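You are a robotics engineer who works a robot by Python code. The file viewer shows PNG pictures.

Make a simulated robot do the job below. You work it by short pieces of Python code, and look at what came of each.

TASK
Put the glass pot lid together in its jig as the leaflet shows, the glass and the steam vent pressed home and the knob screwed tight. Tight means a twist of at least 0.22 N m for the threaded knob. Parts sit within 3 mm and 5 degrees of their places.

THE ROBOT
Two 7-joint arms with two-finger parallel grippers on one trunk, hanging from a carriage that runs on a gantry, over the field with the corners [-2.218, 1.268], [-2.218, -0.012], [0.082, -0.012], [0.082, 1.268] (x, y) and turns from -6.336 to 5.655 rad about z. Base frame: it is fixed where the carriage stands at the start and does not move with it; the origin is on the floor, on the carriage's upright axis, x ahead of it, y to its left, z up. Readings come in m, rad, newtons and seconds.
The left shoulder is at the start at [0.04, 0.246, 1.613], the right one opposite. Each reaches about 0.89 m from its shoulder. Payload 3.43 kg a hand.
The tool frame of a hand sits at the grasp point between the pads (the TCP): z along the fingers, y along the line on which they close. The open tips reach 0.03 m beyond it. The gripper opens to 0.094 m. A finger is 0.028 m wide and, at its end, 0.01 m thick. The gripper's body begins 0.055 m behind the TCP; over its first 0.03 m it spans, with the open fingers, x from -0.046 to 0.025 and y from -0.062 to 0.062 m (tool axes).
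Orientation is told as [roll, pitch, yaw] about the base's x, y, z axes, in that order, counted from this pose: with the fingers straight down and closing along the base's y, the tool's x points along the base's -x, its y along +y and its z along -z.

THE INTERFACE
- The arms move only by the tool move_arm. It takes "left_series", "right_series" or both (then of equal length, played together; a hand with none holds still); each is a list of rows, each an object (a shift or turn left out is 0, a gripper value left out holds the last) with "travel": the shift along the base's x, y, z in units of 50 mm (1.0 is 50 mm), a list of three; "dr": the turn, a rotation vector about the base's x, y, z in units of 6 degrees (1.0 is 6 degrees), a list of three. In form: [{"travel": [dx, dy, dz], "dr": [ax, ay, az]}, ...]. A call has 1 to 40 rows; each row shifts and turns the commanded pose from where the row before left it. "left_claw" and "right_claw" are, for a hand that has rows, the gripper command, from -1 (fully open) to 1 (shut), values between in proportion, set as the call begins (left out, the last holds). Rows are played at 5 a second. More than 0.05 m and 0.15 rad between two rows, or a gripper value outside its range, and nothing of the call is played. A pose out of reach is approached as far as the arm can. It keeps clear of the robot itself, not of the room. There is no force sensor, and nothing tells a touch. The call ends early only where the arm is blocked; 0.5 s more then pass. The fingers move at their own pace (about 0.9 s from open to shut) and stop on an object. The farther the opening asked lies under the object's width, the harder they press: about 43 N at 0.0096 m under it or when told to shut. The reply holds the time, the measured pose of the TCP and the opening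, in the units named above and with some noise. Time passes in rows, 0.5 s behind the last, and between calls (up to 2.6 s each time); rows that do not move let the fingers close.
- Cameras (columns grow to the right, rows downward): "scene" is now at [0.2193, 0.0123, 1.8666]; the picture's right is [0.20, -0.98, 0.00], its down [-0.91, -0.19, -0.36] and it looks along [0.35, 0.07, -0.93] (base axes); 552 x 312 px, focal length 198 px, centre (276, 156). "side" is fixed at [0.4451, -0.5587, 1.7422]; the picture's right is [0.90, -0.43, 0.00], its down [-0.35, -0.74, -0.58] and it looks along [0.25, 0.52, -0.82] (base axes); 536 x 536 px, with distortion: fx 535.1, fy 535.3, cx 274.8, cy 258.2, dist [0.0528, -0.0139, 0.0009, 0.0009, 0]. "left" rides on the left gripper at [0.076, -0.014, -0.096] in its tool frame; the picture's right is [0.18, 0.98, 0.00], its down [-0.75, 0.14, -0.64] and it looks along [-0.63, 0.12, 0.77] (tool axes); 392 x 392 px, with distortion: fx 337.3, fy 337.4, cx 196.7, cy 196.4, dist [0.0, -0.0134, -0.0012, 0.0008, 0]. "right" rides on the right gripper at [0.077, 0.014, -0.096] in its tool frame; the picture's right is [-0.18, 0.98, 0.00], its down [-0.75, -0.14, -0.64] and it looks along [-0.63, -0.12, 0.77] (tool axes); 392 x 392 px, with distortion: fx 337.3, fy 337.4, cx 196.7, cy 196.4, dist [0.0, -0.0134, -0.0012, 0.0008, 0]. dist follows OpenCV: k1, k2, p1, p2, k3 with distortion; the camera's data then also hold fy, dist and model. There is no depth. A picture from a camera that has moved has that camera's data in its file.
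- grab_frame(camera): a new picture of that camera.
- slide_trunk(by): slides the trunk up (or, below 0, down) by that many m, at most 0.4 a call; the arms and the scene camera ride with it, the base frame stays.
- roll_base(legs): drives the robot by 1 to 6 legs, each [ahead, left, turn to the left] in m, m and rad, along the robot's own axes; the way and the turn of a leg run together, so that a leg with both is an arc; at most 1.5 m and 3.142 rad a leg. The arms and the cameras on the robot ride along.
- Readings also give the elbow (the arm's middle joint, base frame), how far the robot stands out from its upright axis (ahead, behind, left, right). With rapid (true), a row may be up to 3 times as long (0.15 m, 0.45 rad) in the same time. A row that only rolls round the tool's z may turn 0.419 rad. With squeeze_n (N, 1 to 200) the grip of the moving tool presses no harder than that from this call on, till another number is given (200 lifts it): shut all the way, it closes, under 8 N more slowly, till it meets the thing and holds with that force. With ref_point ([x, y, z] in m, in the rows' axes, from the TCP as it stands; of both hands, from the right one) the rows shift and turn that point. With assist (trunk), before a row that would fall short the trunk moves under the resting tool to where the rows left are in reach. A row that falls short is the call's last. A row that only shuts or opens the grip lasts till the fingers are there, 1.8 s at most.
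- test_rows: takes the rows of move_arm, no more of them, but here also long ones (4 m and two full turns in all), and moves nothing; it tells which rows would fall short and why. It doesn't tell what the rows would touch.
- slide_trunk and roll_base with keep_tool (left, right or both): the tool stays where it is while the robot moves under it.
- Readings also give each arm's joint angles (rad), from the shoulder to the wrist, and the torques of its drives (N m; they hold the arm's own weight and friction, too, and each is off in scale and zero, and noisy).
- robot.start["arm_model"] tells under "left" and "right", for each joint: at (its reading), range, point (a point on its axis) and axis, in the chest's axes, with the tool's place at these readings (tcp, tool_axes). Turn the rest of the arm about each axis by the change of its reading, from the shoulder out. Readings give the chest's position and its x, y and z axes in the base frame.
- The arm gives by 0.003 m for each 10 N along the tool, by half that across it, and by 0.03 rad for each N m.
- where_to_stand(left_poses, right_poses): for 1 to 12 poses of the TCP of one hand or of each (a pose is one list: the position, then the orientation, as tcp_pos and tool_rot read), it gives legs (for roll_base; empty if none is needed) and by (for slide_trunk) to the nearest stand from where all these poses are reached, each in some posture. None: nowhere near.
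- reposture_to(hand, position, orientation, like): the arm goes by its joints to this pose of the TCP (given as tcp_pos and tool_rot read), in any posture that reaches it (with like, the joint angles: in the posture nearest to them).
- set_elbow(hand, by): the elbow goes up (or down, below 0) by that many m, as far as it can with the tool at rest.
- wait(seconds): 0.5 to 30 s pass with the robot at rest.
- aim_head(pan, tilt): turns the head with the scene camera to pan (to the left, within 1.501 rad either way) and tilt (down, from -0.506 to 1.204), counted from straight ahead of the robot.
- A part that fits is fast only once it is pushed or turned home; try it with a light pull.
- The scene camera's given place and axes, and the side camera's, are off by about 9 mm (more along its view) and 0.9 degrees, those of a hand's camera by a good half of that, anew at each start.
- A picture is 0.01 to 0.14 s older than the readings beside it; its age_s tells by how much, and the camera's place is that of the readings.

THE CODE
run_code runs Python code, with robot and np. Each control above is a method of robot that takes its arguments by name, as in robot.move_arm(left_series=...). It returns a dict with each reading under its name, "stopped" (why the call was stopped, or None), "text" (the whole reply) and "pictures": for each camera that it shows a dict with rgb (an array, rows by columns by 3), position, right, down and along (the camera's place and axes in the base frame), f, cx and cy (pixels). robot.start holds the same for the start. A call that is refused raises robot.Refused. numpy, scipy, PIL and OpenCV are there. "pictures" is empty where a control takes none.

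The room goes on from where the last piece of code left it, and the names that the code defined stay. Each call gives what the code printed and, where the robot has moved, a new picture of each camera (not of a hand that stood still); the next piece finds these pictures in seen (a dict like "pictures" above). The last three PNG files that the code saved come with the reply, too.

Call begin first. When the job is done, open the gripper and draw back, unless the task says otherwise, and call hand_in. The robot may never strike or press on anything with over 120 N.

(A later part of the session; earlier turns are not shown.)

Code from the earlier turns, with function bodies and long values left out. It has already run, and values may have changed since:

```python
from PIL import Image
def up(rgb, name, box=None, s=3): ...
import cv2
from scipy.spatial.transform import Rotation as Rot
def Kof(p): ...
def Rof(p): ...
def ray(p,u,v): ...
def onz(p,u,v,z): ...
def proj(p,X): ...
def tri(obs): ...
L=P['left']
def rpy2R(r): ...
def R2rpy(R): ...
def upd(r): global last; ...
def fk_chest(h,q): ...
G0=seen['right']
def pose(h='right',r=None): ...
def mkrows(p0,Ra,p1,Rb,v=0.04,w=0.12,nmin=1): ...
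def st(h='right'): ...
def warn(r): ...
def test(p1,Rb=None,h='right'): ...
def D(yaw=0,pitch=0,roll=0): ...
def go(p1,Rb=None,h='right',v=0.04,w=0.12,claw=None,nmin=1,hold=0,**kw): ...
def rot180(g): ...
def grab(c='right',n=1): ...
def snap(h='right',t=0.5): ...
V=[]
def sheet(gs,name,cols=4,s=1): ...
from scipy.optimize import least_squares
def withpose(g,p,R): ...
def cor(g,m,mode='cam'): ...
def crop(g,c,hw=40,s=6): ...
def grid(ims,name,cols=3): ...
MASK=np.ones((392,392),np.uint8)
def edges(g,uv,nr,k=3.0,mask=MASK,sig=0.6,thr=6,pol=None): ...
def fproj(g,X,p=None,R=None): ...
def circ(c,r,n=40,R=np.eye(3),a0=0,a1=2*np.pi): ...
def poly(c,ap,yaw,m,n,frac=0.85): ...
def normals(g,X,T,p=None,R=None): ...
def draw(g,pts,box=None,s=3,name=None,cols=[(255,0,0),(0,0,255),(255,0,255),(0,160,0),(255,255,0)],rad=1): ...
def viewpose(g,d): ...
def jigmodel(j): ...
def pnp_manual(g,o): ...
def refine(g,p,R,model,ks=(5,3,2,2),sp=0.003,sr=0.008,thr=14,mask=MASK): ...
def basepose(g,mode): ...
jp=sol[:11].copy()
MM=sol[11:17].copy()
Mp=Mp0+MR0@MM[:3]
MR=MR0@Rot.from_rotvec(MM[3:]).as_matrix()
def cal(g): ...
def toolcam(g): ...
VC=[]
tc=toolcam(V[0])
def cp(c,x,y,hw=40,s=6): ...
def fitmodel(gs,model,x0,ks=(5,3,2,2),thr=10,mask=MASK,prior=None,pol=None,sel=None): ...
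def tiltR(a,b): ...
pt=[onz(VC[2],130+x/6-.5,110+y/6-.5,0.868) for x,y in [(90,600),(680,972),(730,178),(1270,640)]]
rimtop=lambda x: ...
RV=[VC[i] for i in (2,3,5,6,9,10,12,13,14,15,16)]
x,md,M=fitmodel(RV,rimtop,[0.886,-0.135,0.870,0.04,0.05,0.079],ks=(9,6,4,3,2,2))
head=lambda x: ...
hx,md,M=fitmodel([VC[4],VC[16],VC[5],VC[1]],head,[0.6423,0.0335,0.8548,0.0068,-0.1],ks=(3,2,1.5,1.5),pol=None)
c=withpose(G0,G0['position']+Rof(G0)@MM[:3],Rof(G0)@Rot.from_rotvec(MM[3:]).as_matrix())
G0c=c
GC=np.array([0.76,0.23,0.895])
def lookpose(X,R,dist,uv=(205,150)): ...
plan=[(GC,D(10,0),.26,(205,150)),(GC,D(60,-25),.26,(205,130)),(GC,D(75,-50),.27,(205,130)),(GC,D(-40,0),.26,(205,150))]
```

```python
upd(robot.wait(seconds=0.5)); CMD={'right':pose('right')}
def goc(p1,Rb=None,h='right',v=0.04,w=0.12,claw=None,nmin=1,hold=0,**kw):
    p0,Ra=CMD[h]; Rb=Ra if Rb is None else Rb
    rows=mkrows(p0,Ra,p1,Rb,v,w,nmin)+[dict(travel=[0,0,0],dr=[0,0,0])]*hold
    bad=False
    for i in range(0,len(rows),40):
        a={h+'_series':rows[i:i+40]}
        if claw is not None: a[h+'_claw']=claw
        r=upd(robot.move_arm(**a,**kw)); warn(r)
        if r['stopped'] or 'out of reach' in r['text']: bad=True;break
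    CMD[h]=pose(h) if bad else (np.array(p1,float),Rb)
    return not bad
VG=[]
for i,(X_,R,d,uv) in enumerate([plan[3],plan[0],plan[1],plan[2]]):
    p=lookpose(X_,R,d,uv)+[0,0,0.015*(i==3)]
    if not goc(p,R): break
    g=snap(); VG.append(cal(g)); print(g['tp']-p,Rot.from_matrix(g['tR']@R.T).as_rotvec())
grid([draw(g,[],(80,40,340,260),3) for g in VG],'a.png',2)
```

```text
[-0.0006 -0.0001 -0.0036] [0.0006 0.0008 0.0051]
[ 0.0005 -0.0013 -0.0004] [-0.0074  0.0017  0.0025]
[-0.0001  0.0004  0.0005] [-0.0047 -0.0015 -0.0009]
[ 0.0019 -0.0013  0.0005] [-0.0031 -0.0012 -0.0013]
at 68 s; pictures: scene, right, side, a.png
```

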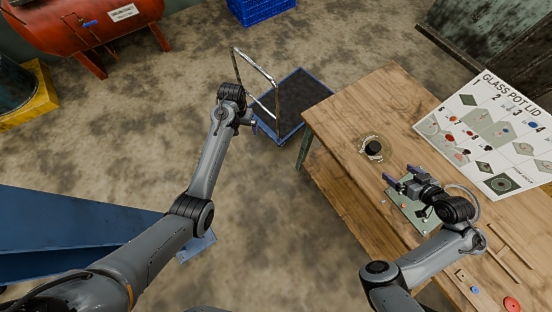

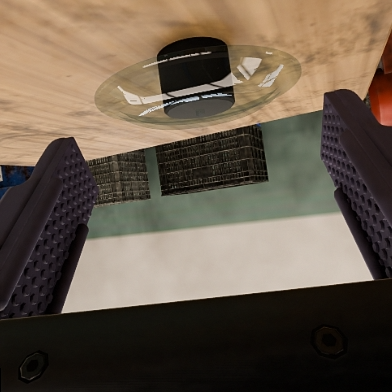

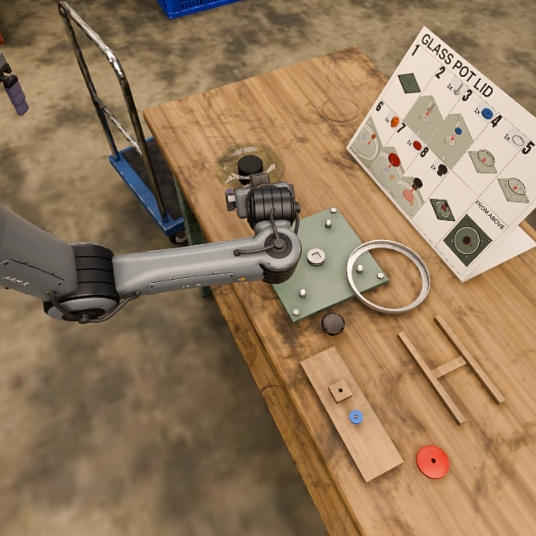

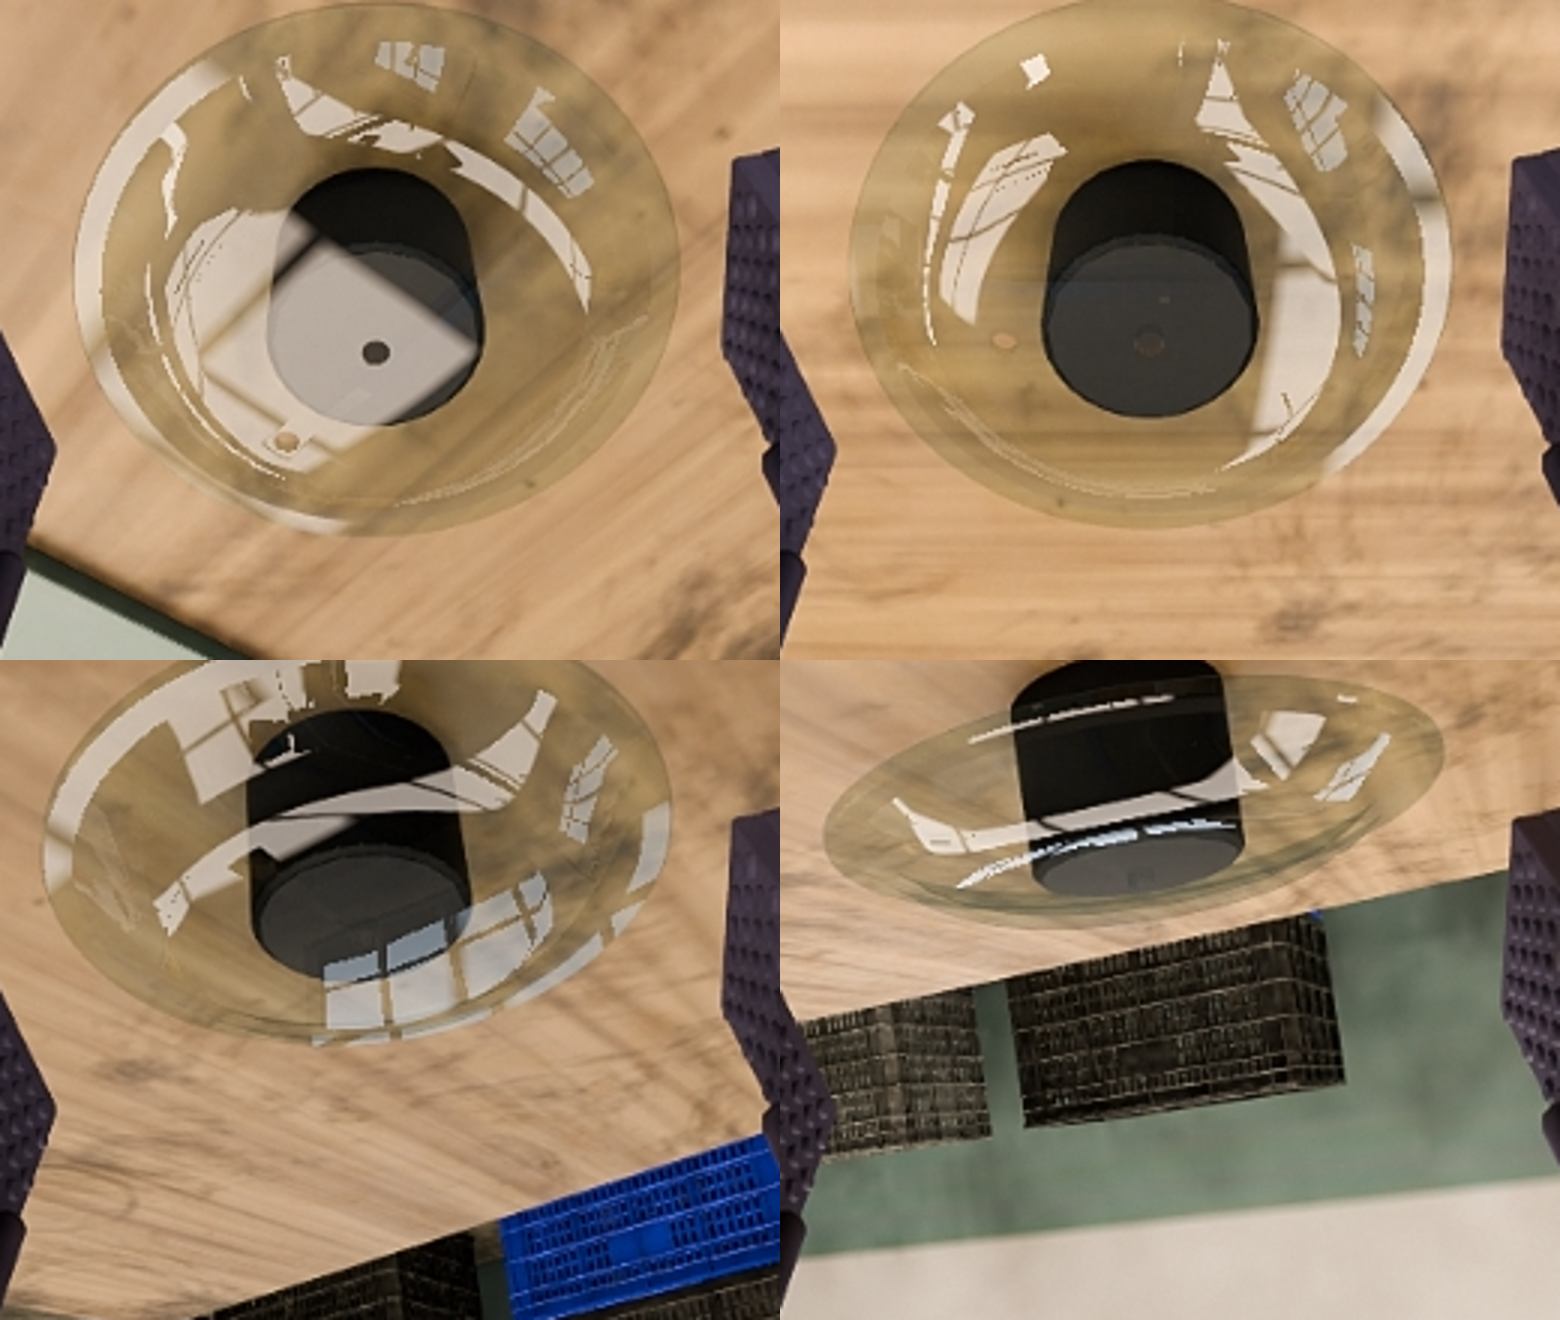

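```python
def gp(i,x,y): return (VG[i],80+x/3-.5,40+y/3-.5)
gh,e=tri([gp(0,376,353),gp(1,1149-780,345),gp(2,365,940-660),gp(3,1141-780,884-660)]);print('hole',gh,e)
vh,e=tri([gp(0,287,441),gp(1,1004-780,341),(G0c,100+320/6-.5,65+458/6-.5)]);print('vent',vh,e,vh-gh,np.degrees(np.arctan2(*(vh-gh)[1::-1])))
gl=lambda x: circ(x[:3],x[3],72)
gx,md,M=fitmodel(VG+[G0c],gl,[0.76,0.23,0.885,0.076],ks=(9,6,4,3,2,2),thr=4); print('edge',gx,md)
sx,md,M2=fitmodel(VG[:3],gl,[0.76,0.23,0.895,0.025],ks=(6,4,3,2,2),thr=4); print('stand top',sx,md)
grid([draw(g,[fproj(g,gl(gx)[0]),fproj(g,gl(sx)[0]),fproj(g,circ([sx[0],sx[1],0.851],sx[3])[0])],(80,20,340,240),3) for g in VG],'a.png',2)
up(rot180(VG[3]),'b.png',(80,250,310,365),7)
```

```text
hole [0.7622 0.2269 0.8975] [array([0.3, 1.2]), array([ 0.7, -0.1]), array([-0.3, -0.5]), array([ 0.8, -0.4])]
vent [0.7591 0.1917 0.8994] [array([-1.4, -0.4]), array([ 2. , -0.6]), array([-1.6,  0.8])] [-0.003  -0.0353  0.0019] -94.91242026693999
edge [0.7624 0.2269 0.881  0.0789] 0.36504752775591326
stand top [0.7623 0.227  0.8937 0.026 ] 0.3705384460147201
at 68 s; pictures: a.png, b.png
```

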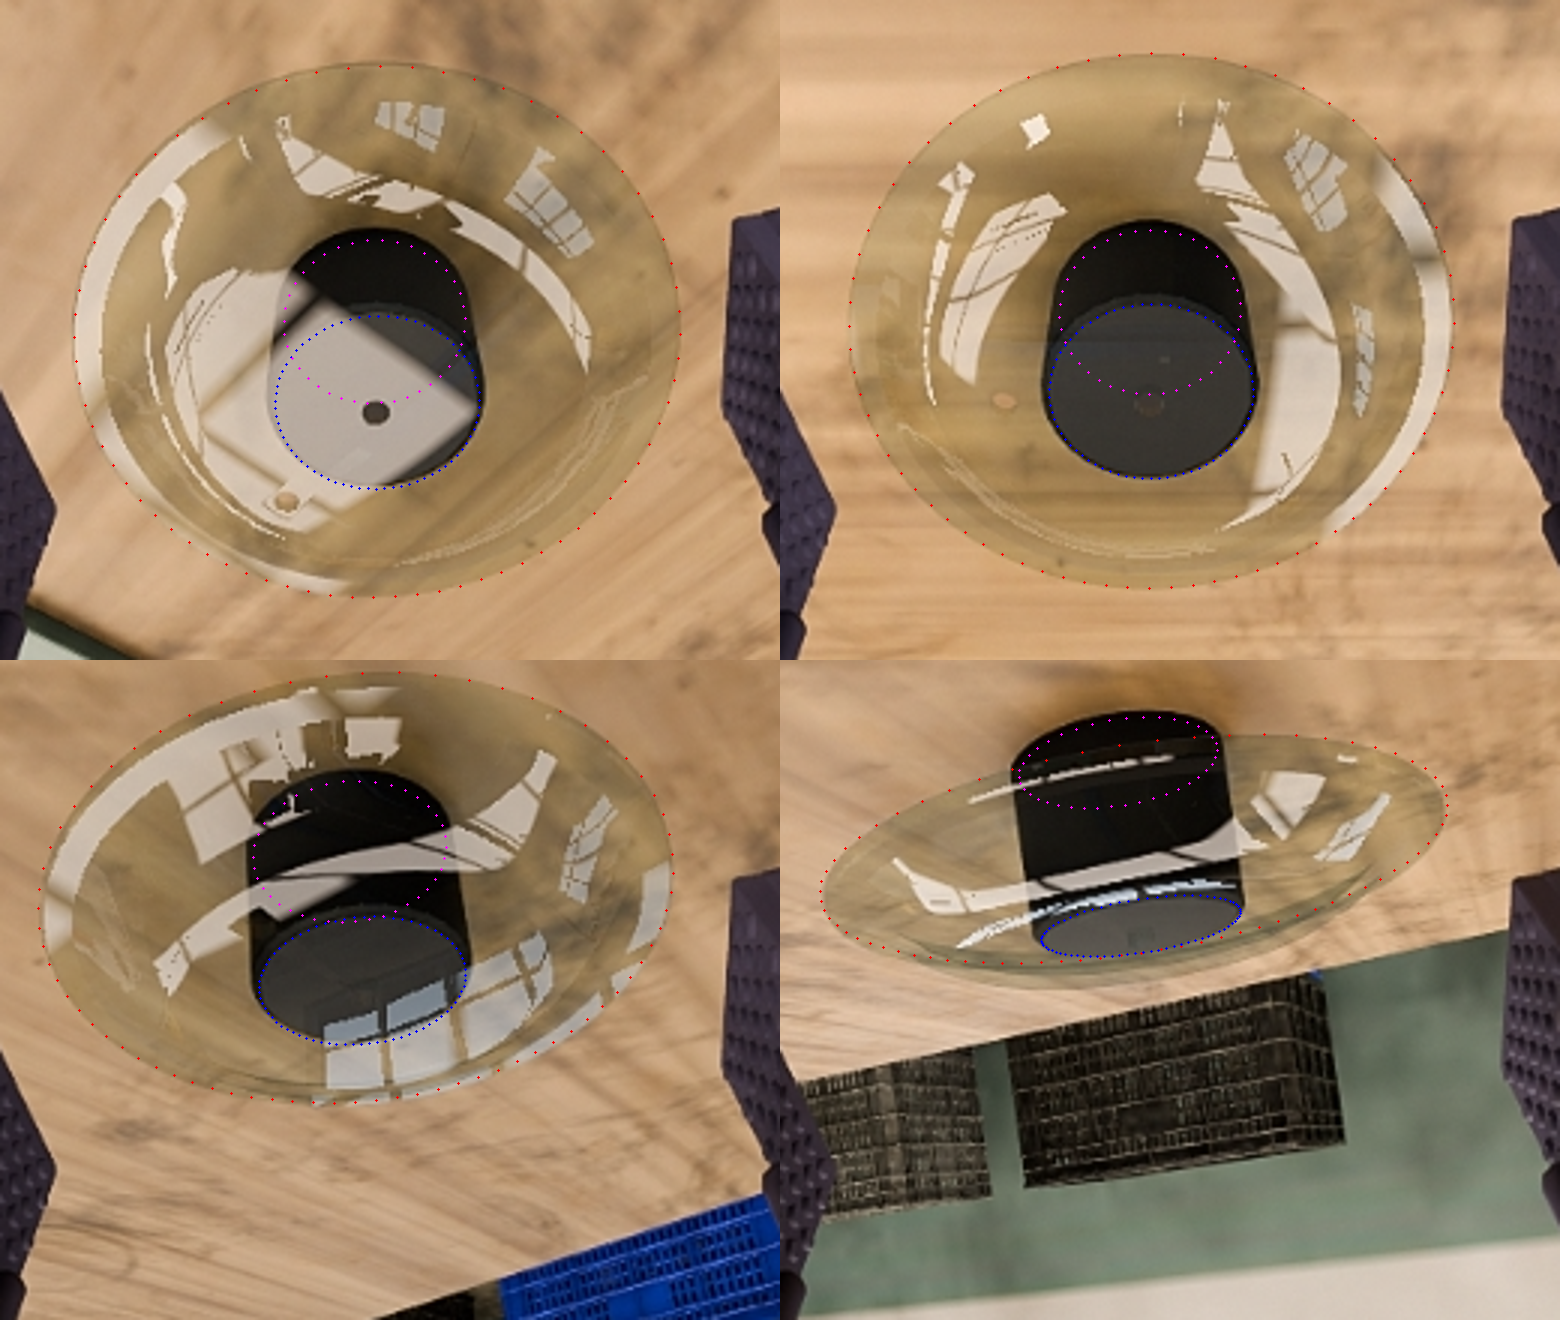

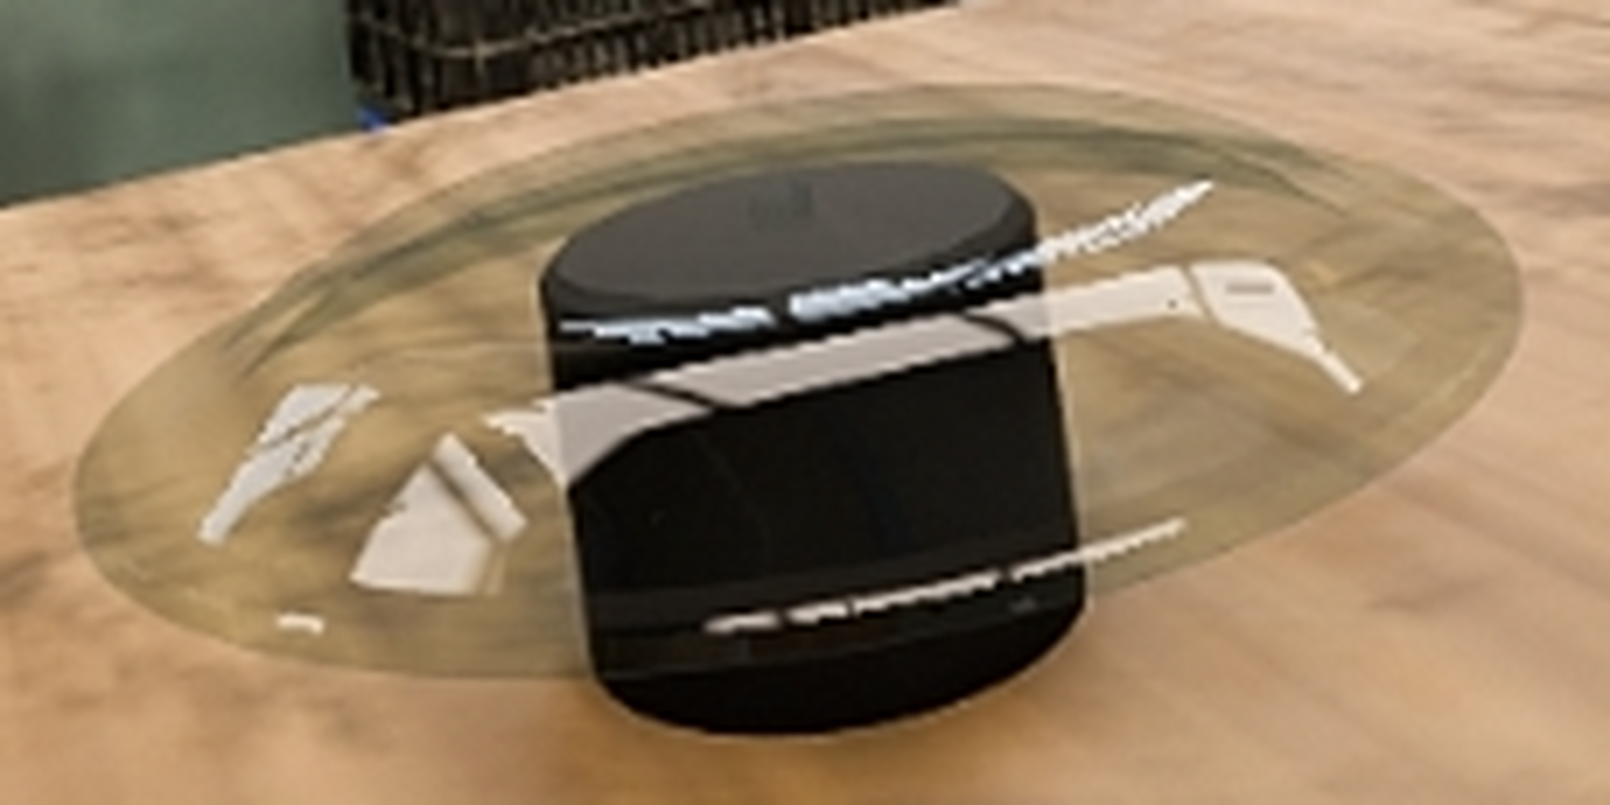

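```python
def cw(w): return float(np.clip(1-2*w/0.094,-1,1))
goc([0.70,0.06,1.0],D(40,-30))
SC=np.array([0.6422,0.0334,0.8811]); Ry=D(-6.8)
inhand=np.array([0.008,0,0.03-0.011])   # screw tip in tool axes
pg=SC-Ry@inhand
goc(pg+[0,0,0.07],Ry,claw=cw(0.034))
g1=cal(snap())
goc(pg+[0,0,0.025],Ry,v=0.02)
g2=cal(snap()); st(); print(g2['tp']-CMD['right'][0])
def screwm(x):
    return poly([x[0],x[1],0.8545],0.0069,x[2],4,6,0.8)
for g in (g1,g2):
    x,md,M=fitmodel([g],screwm,[0.6422,0.0334,-0.119],ks=(4,3,2,1.5),mask=None); print(x,md)
grid([draw(g,[fproj(g,screwm([0.6422,0.0334,-0.119])[0]),fproj(g,circ(SC,0.0025,12)[0])],(130,20,290,200),5) for g in (g1,g2)],'a.png',2)
```

```text
right t 73.8 p [0.6504 0.032  0.9243] rpy [-0.1  0.1 -6.6] w 0.0339 q [0.073, -0.021, 0.431, 1.669, -0.298, -1.737, 0.766] elb [0.3222, -0.1129, 1.0892] chest [0.0801, -0.0001, 1.4259]
[ 0.0003 -0.0005 -0.0008]
[ 0.6421  0.0329 -0.1207] 0.06756283369772971
[ 0.6417  0.0334 -0.1043] 0.1294988713358667
at 74 s; pictures: scene, right, side, a.png
```

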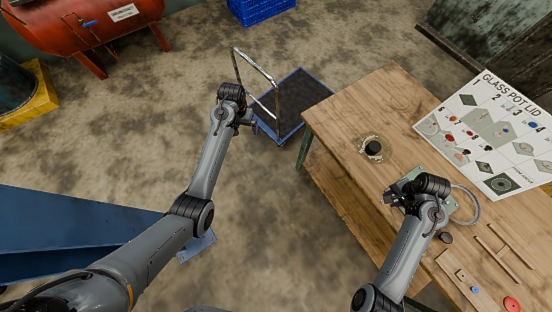

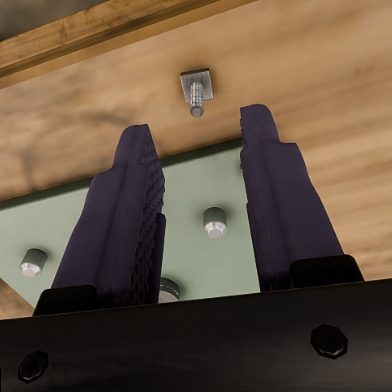

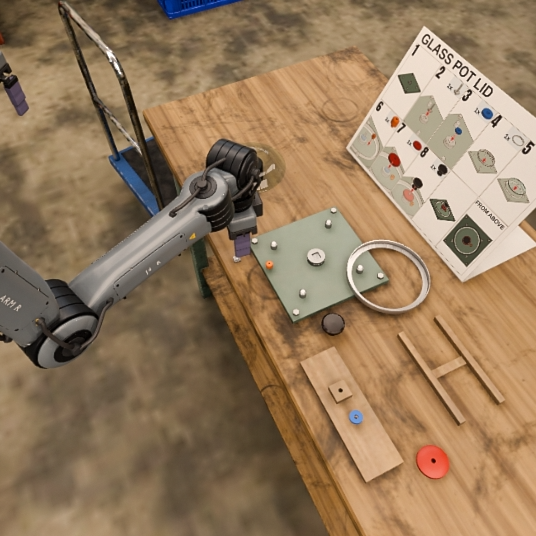

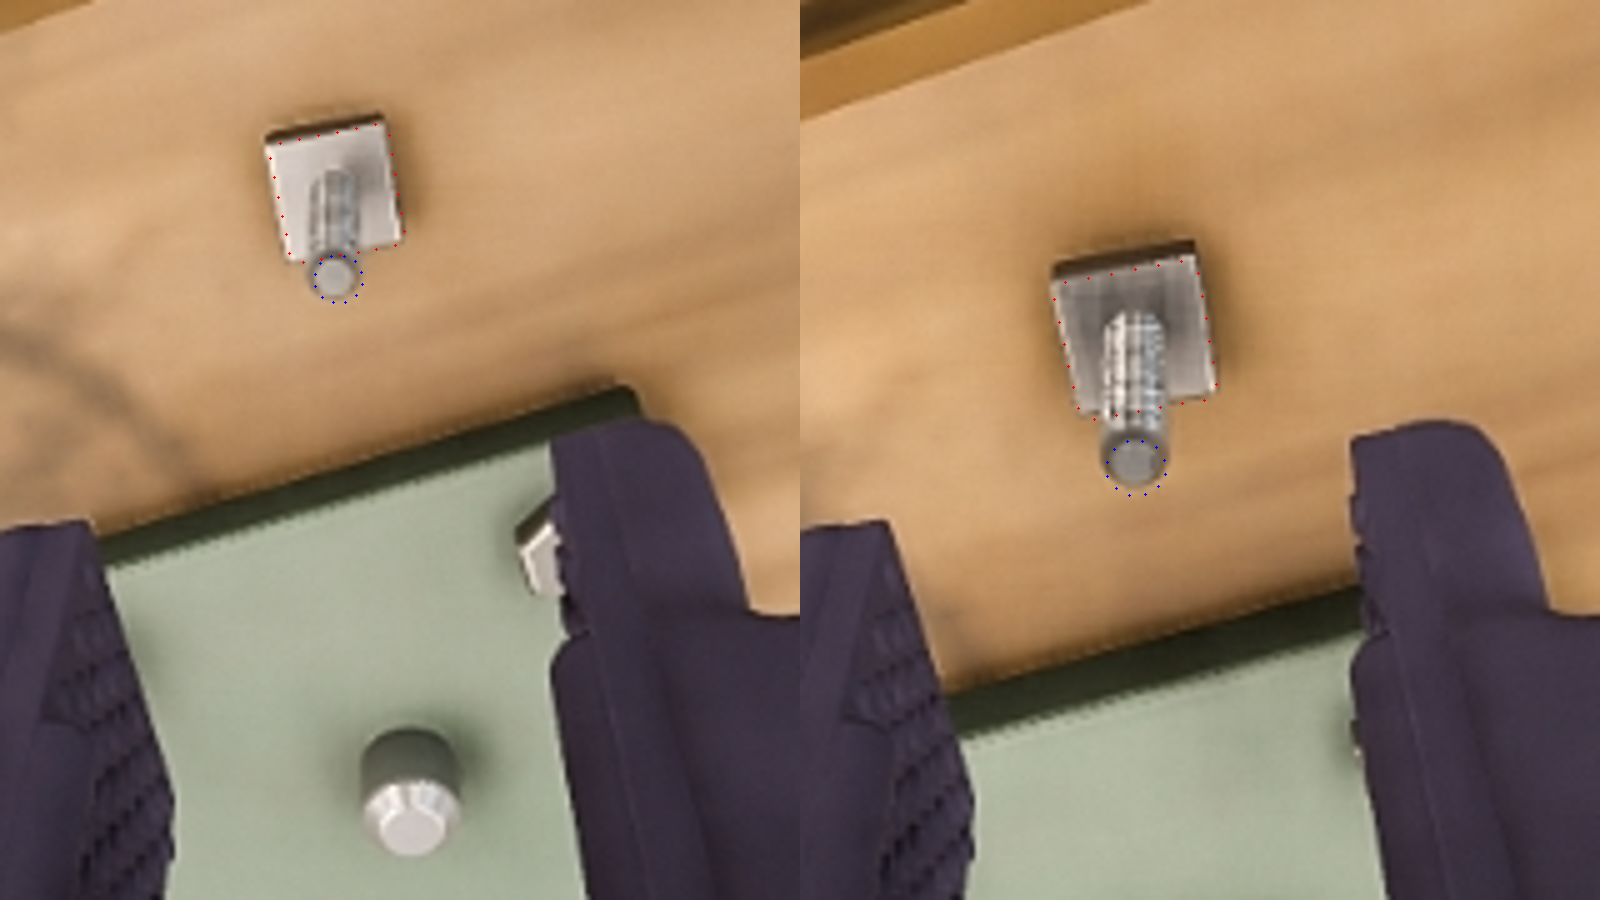

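```python
for uv in [(239.9,107.5),(147.1,123.7)]:
    o,r=ray(tc,*uv); print(o+r*(0.029-o[2])/r[2])
goc(pg,Ry,v=0.008,claw=cw(0.018))
g3=cal(snap()); st(); print(g3['tp']-CMD['right'][0])
def tot(g,X):  # world point -> tool frame, by the camera's pose
    Rt=Rof(g)@MR.T; pt=g['position']-Rt@Mp; return (np.array(X)-pt)@Rt
x,md,M=fitmodel([g3],screwm,[0.6422,0.0334,-0.119],ks=(4,3,2,1.5),mask=None); print(x,md,tot(g3,[x[0],x[1],0.8545]),tot(g3,[x[0],x[1],0.8811]))
draw(g3,[fproj(g3,screwm(x)[0]),fproj(g3,circ([x[0],x[1],0.8811],0.0025,12)[0])],(130,50,270,190),8,'a.png')
```

```text
[0.014  0.0173 0.029 ]
[ 0.0139 -0.0182  0.029 ]
right t 75.6 p [0.6503 0.0301 0.9003] rpy [-0.1  0.1 -6.6] w 0.0177 q [0.061, -0.003, 0.415, 1.604, -0.29, -1.667, 0.775] elb [0.3214, -0.1187, 1.0855] chest [0.0801, -0.0001, 1.4259]
[ 0.0002 -0.0024  0.0002]
[ 0.6429  0.0324 -0.1099] 0.11514663266900543 [0.0079 0.0006 0.0455] [0.0079 0.0006 0.0189]
at 76 s; pictures: scene, right, side, a.png
```

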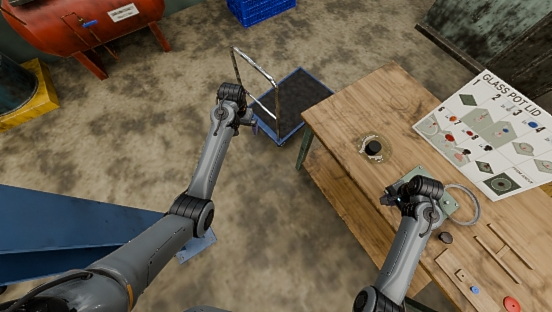

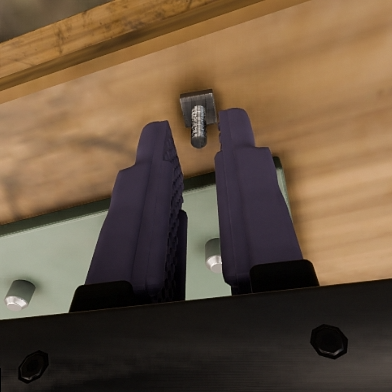

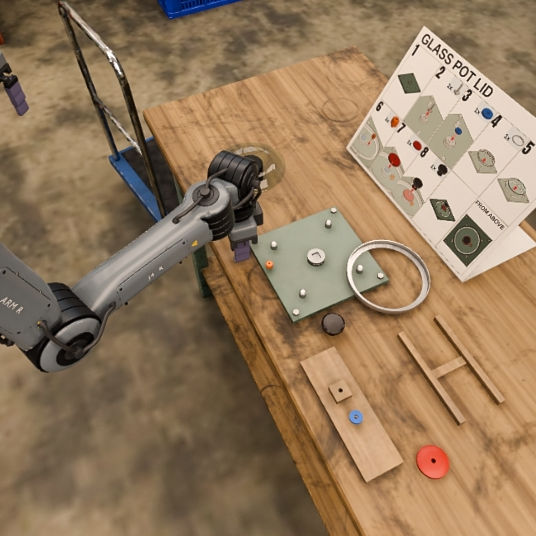

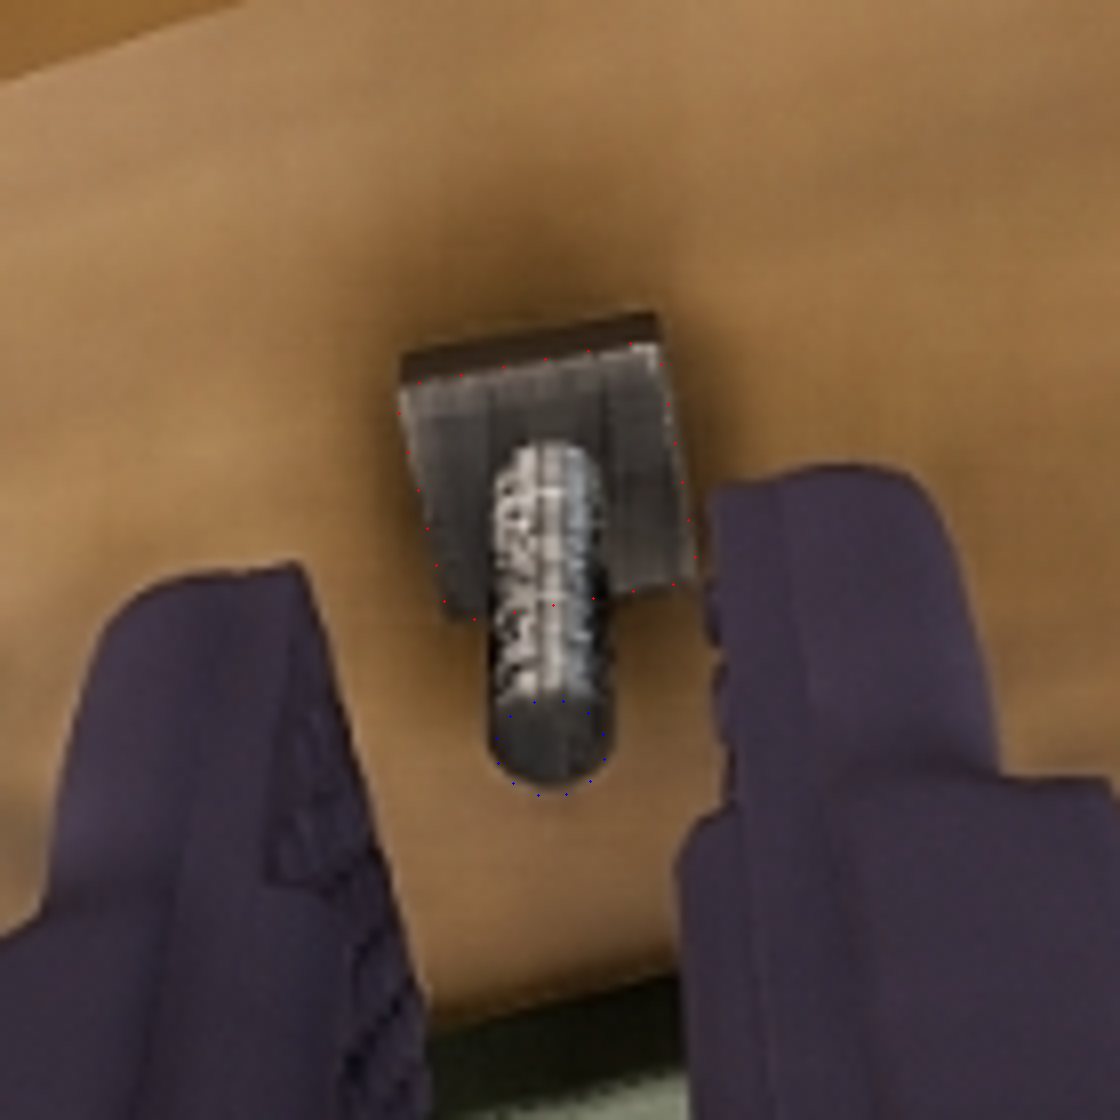

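```python
def rel(d,h='right',**kw): return goc(CMD[h][0]+np.array(d,float),None,h=h,**kw)
def grip(w=None,sq=None,h='right',n=6):
    kw={} if sq is None else dict(squeeze_n=sq)
    a={h+'_series':[dict(travel=[0,0,0],dr=[0,0,0])]*n,h+'_claw':1.0 if w is None else cw(w)}
    r=upd(robot.move_arm(**a,**kw)); warn(r); print('width',r[h+'_grip_width'])
rel(Ry@[0,0.001,0])
g4=cal(snap()); x,md,M=fitmodel([g4],screwm,x,ks=(4,3,2,1.5),mask=None); print(x,md,tot(g4,[x[0],x[1],0.8545]))
grip(None,15)
g5=cal(snap())
rel([0,0,0.06],v=0.015)
g6=cal(snap()); st()
grid([draw(g,[],(150,70,250,170),5) for g in (g4,g5,g6)],'a.png',3)
```

```text
[ 0.643   0.033  -0.1042] 0.11150220262809112 [ 0.0083 -0.0003  0.0456]
width 0.0045
right t 81.1 p [0.6507 0.033  0.9586] rpy [-0.1  0.1 -6.6] w 0.0045 q [0.093, -0.037, 0.44, 1.749, -0.284, -1.831, 0.742] elb [0.3209, -0.1023, 1.0898] chest [0.0801, -0.0001, 1.4259]
at 81 s; pictures: scene, right, side, a.png
```

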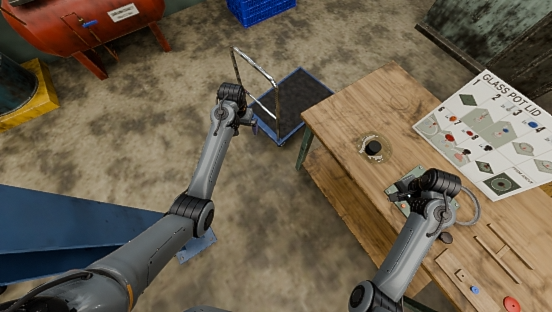

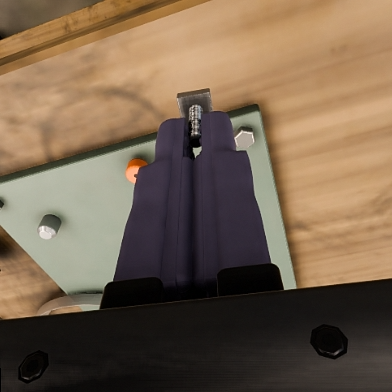

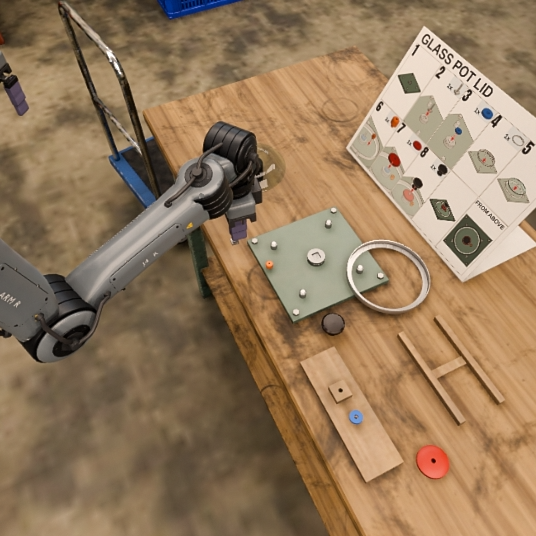

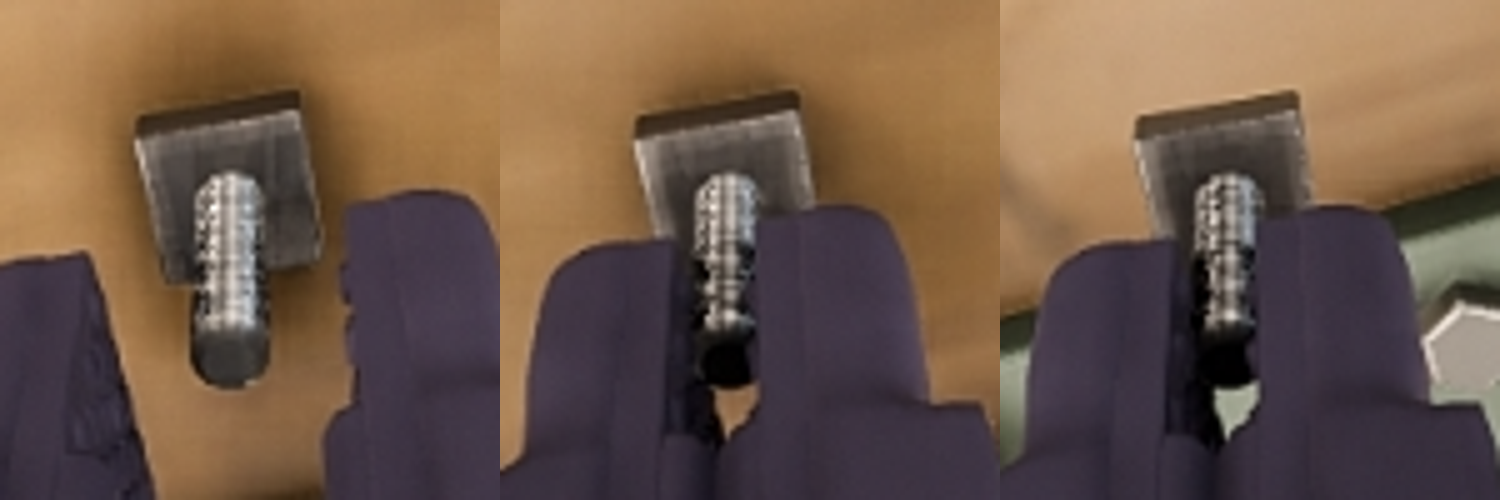

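```python
def fmask(w,extra=None):
    m=np.ones((392,392),np.uint8)
    cv2.fillPoly(m,[np.array([[0,314],[391,272],[391,391],[0,391]])],0)
    for sg in (1,-1):
        for (y0,y1,z0,z1) in [(-0.0005,0.012,0.012,0.031),(-0.001,0.021,-0.06,0.018)]:
            B=np.array([[x,sg*(w/2+y)-0.0004,z] for x in(-.015,.015) for y in (y0,y1) for z in (z0,z1)])
            cv2.fillConvexPoly(m,cv2.convexHull(fproj(tc,B).astype(np.int32)),0)
    if extra is not None:
        for B in extra: cv2.fillConvexPoly(m,cv2.convexHull(fproj(tc,B).astype(np.int32)),0)
    return cv2.erode(m,np.ones((7,7),np.uint8))
def toolof(g):
    Rt=Rof(g)@MR.T; return g['position']-Rt@Mp,Rt
def locate(g,mask,model=None,sp=0.001,sr=0.002,ks=(4,3,2,2),thr=10):
    pr,d,me,md=refine(g,g['position'],Rof(g),model or jigmodel(jp),ks=ks,sp=sp,sr=sr,mask=mask,thr=thr)
    o=withpose(g,*pr); o['me']=me; o['md']=md; o['d']=d; return o
# head in tool frame
def headT(x):
    X1,T1=poly([x[0],x[1],0.0456],0.0069,x[2],4,7,0.85)
    keep=(X1[:,0]>x[0]-0.001)
    X2,T2=poly([x[0],x[1],0.0456+x[3]],0.0069,x[2],4,7,0.85)
    return np.vstack([X1[keep],X2[:7]]),np.vstack([T1[keep],T2[:7]])
hT,md,M=fitmodel([toolcam(g6)],headT,[0.0083,-0.0006,-0.01,0.0035],ks=(1.5,1.5,1.25),mask=None); print(hT,md)
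a=draw(g6,[fproj(tc,headT(hT)[0])],(165,80,225,130),12)
JX=np.r_[jp[:2],jp[2]+jp[5]]; print(JX,jp[3])
Rs=D(np.degrees(jp[3]+hT[2]))
hb=np.array([hT[0],hT[1],0.0456+hT[3]])
goc(JX-Rs@hb+[0,0,0.035],Rs,v=0.025)
goc(JX-Rs@hb+[0,0,0.010],Rs,v=0.01)
mS=fmask(0.005,[np.array([[hT[0]+x,hT[1]+y,z] for x in(-.007,.007) for y in(-.007,.007) for z in (0.03,0.0495)])])
def screwerr():
    g=locate(cal(snap()),mS); p,R=toolof(g); e=p+R@hb-JX
    yaw=np.degrees(R2rpy(R)[2]-hT[2]-jp[3])
    print('err mm',(e*1e3).round(2),'yaw',round(yaw,2),'rp',np.degrees(R2rpy(R)[:2]).round(2),'fit',round(g['md'],2),g['me'][2].sum(),'read-cmd',((g['tp']-CMD['right'][0])*1e3).round(1),'vis-cmd',((p-CMD['right'][0])*1e3).round(1))
    return g,e,yaw
g,e,yaw=screwerr()
Image.fromarray(a).save('a.png')
draw(g,[fproj(g,jigmodel(jp)[0]),g['me'][0][g['me'][2]]],(0,0,392,300),3.5,'b.png')
```

```text
[ 0.0082 -0.0005  0.0043  0.0042] 0.0717876809341892
[ 0.7817 -0.0421  0.8734] 0.0015235078254565312
err mm [ 0.65 -0.52  8.79] yaw -0.15 rp [-0.25  0.32] fit 0.19 53 read-cmd [ 1.5 -0.3 -0.4] vis-cmd [ 0.9 -0.3 -1.3]
at 85 s; pictures: scene, right, side, a.png, b.png
```

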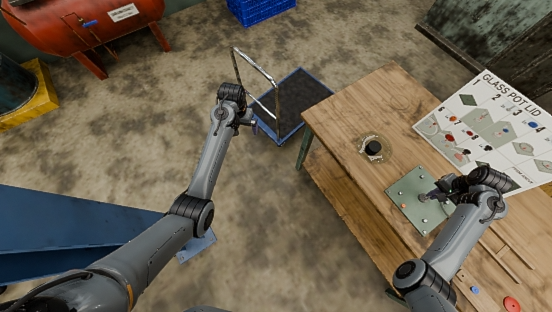

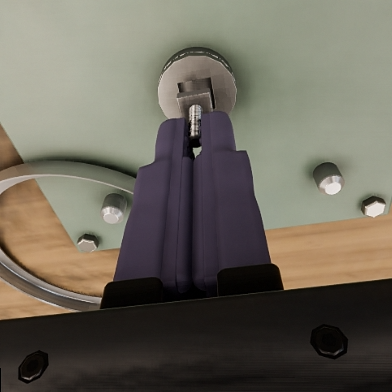

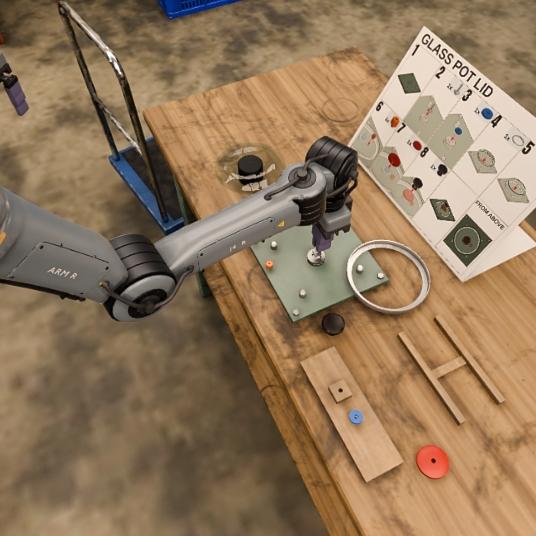

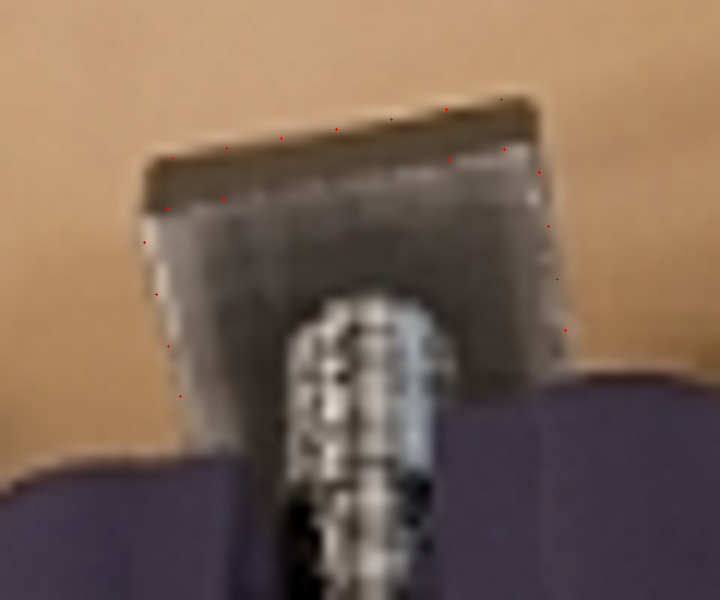

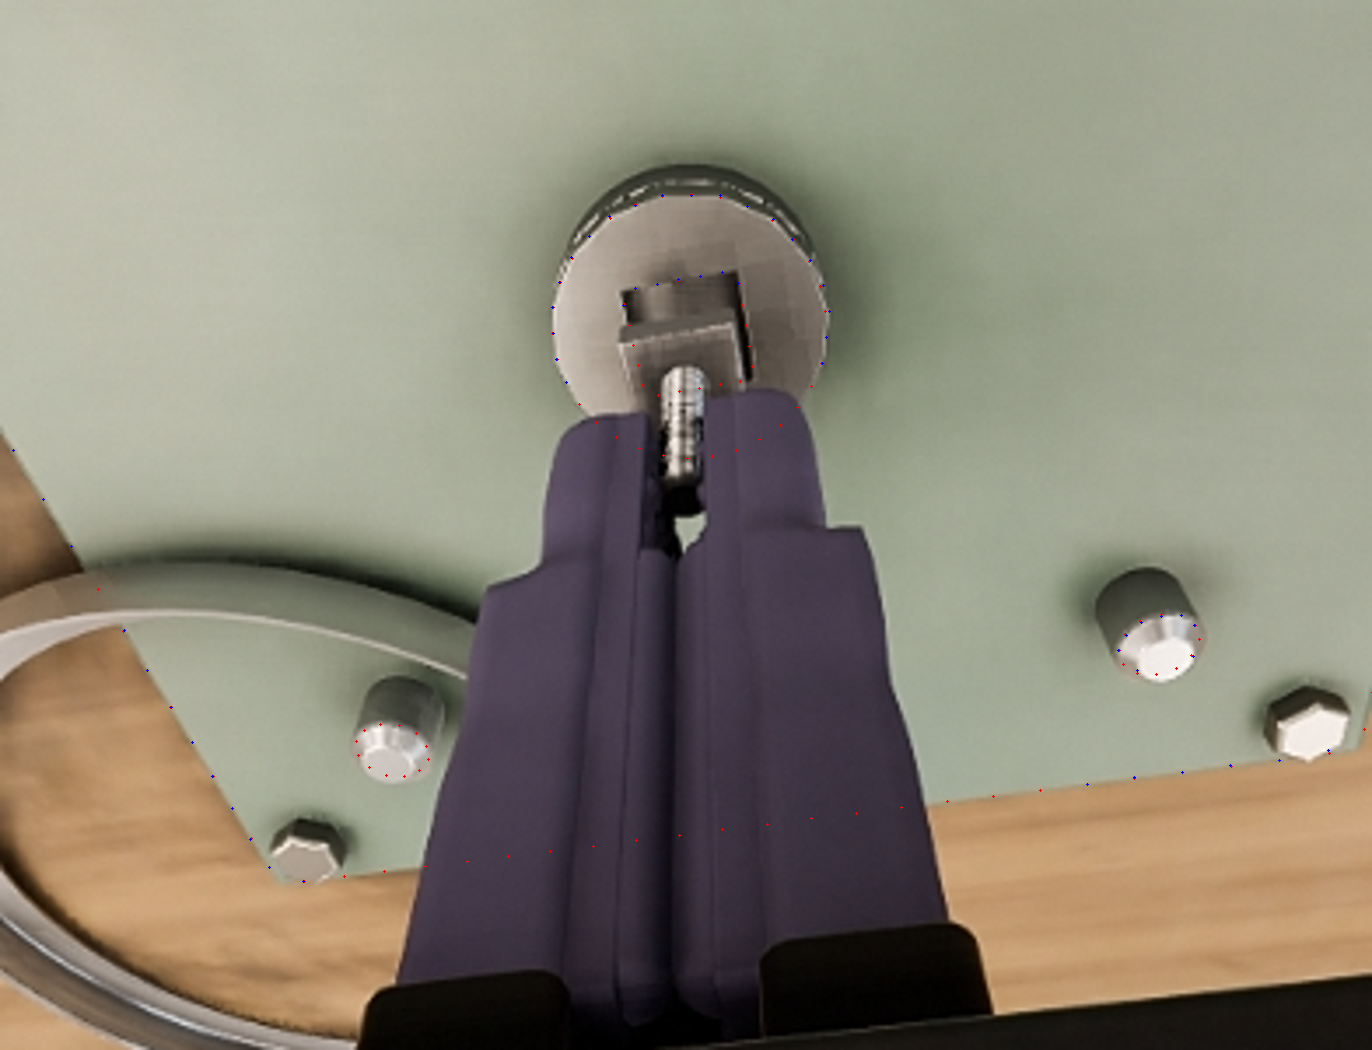

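```python
ims=[]
rel([-e[0],-e[1],0.003-e[2]],v=0.004)
g,e,yaw=screwerr(); ims.append(draw(g,[fproj(g,jigmodel(jp)[0])],(155,45,245,135),7))
rel([-e[0],-e[1],0.0015-e[2]],v=0.004)
g,e,yaw=screwerr(); ims.append(draw(g,[fproj(g,jigmodel(jp)[0])],(155,45,245,135),7))
grid(ims,'a.png',2)
```

```text
err mm [0.11 1.18 2.7 ] yaw -0.19 rp [-0.26  0.39] fit 0.17 44 read-cmd [ 1.5  0.3 -2. ] vis-cmd [ 1.1  0.9 -1.6]
err mm [-0.48 -0.17  1.56] yaw -0.15 rp [-0.24  0.4 ] fit 0.17 43 read-cmd [-0.1  0.2 -1.8] vis-cmd [ 0.6  0.7 -1.5]
at 87 s; pictures: scene, right, side, a.png
```

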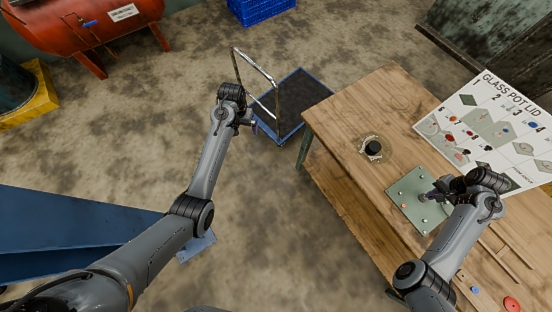

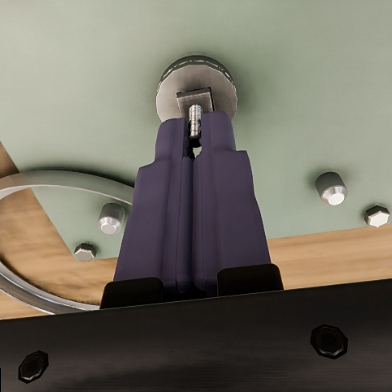

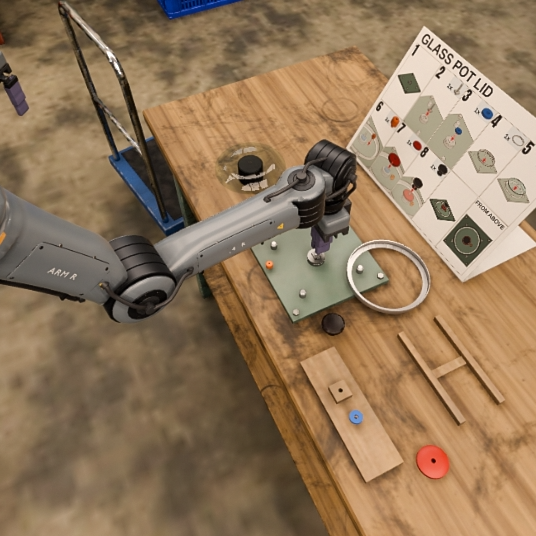

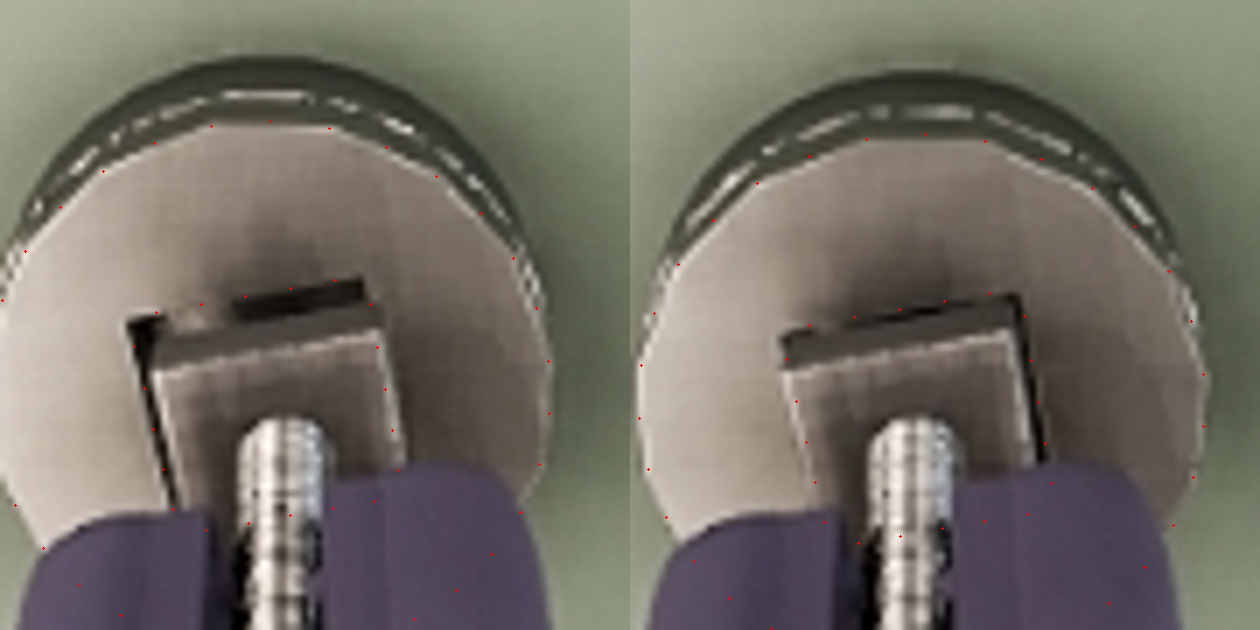

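```python
ims=[]
rel([0.0004,0.0001,-0.0008],v=0.002)
g,e,yaw=screwerr(); ims.append(draw(g,[],(155,45,245,135),6))
if max(abs(e[0]),abs(e[1]))>0.00035:
    rel([-0.8*e[0],-0.8*e[1],0],v=0.002); g,e,yaw=screwerr(); ims.append(draw(g,[],(155,45,245,135),6))
if max(abs(e[0]),abs(e[1]))<0.0004:
    rel([0,0,-0.002],v=0.001); g,e,yaw=screwerr(); ims.append(draw(g,[],(155,45,245,135),6))
grid(ims,'a.png',3)
```

```text
err mm [ 0.29 -0.76  1.51] yaw -0.15 rp [-0.2   0.36] fit 0.19 44 read-cmd [ 2.1 -0.4 -0.3] vis-cmd [ 1.  -0.  -0.8]
err mm [-0.18  0.56  1.57] yaw -0.17 rp [-0.14  0.44] fit 0.15 42 read-cmd [ 0.4  0.  -0.4] vis-cmd [ 0.8  0.6 -0.7]
at 89 s; pictures: scene, side, a.png
```

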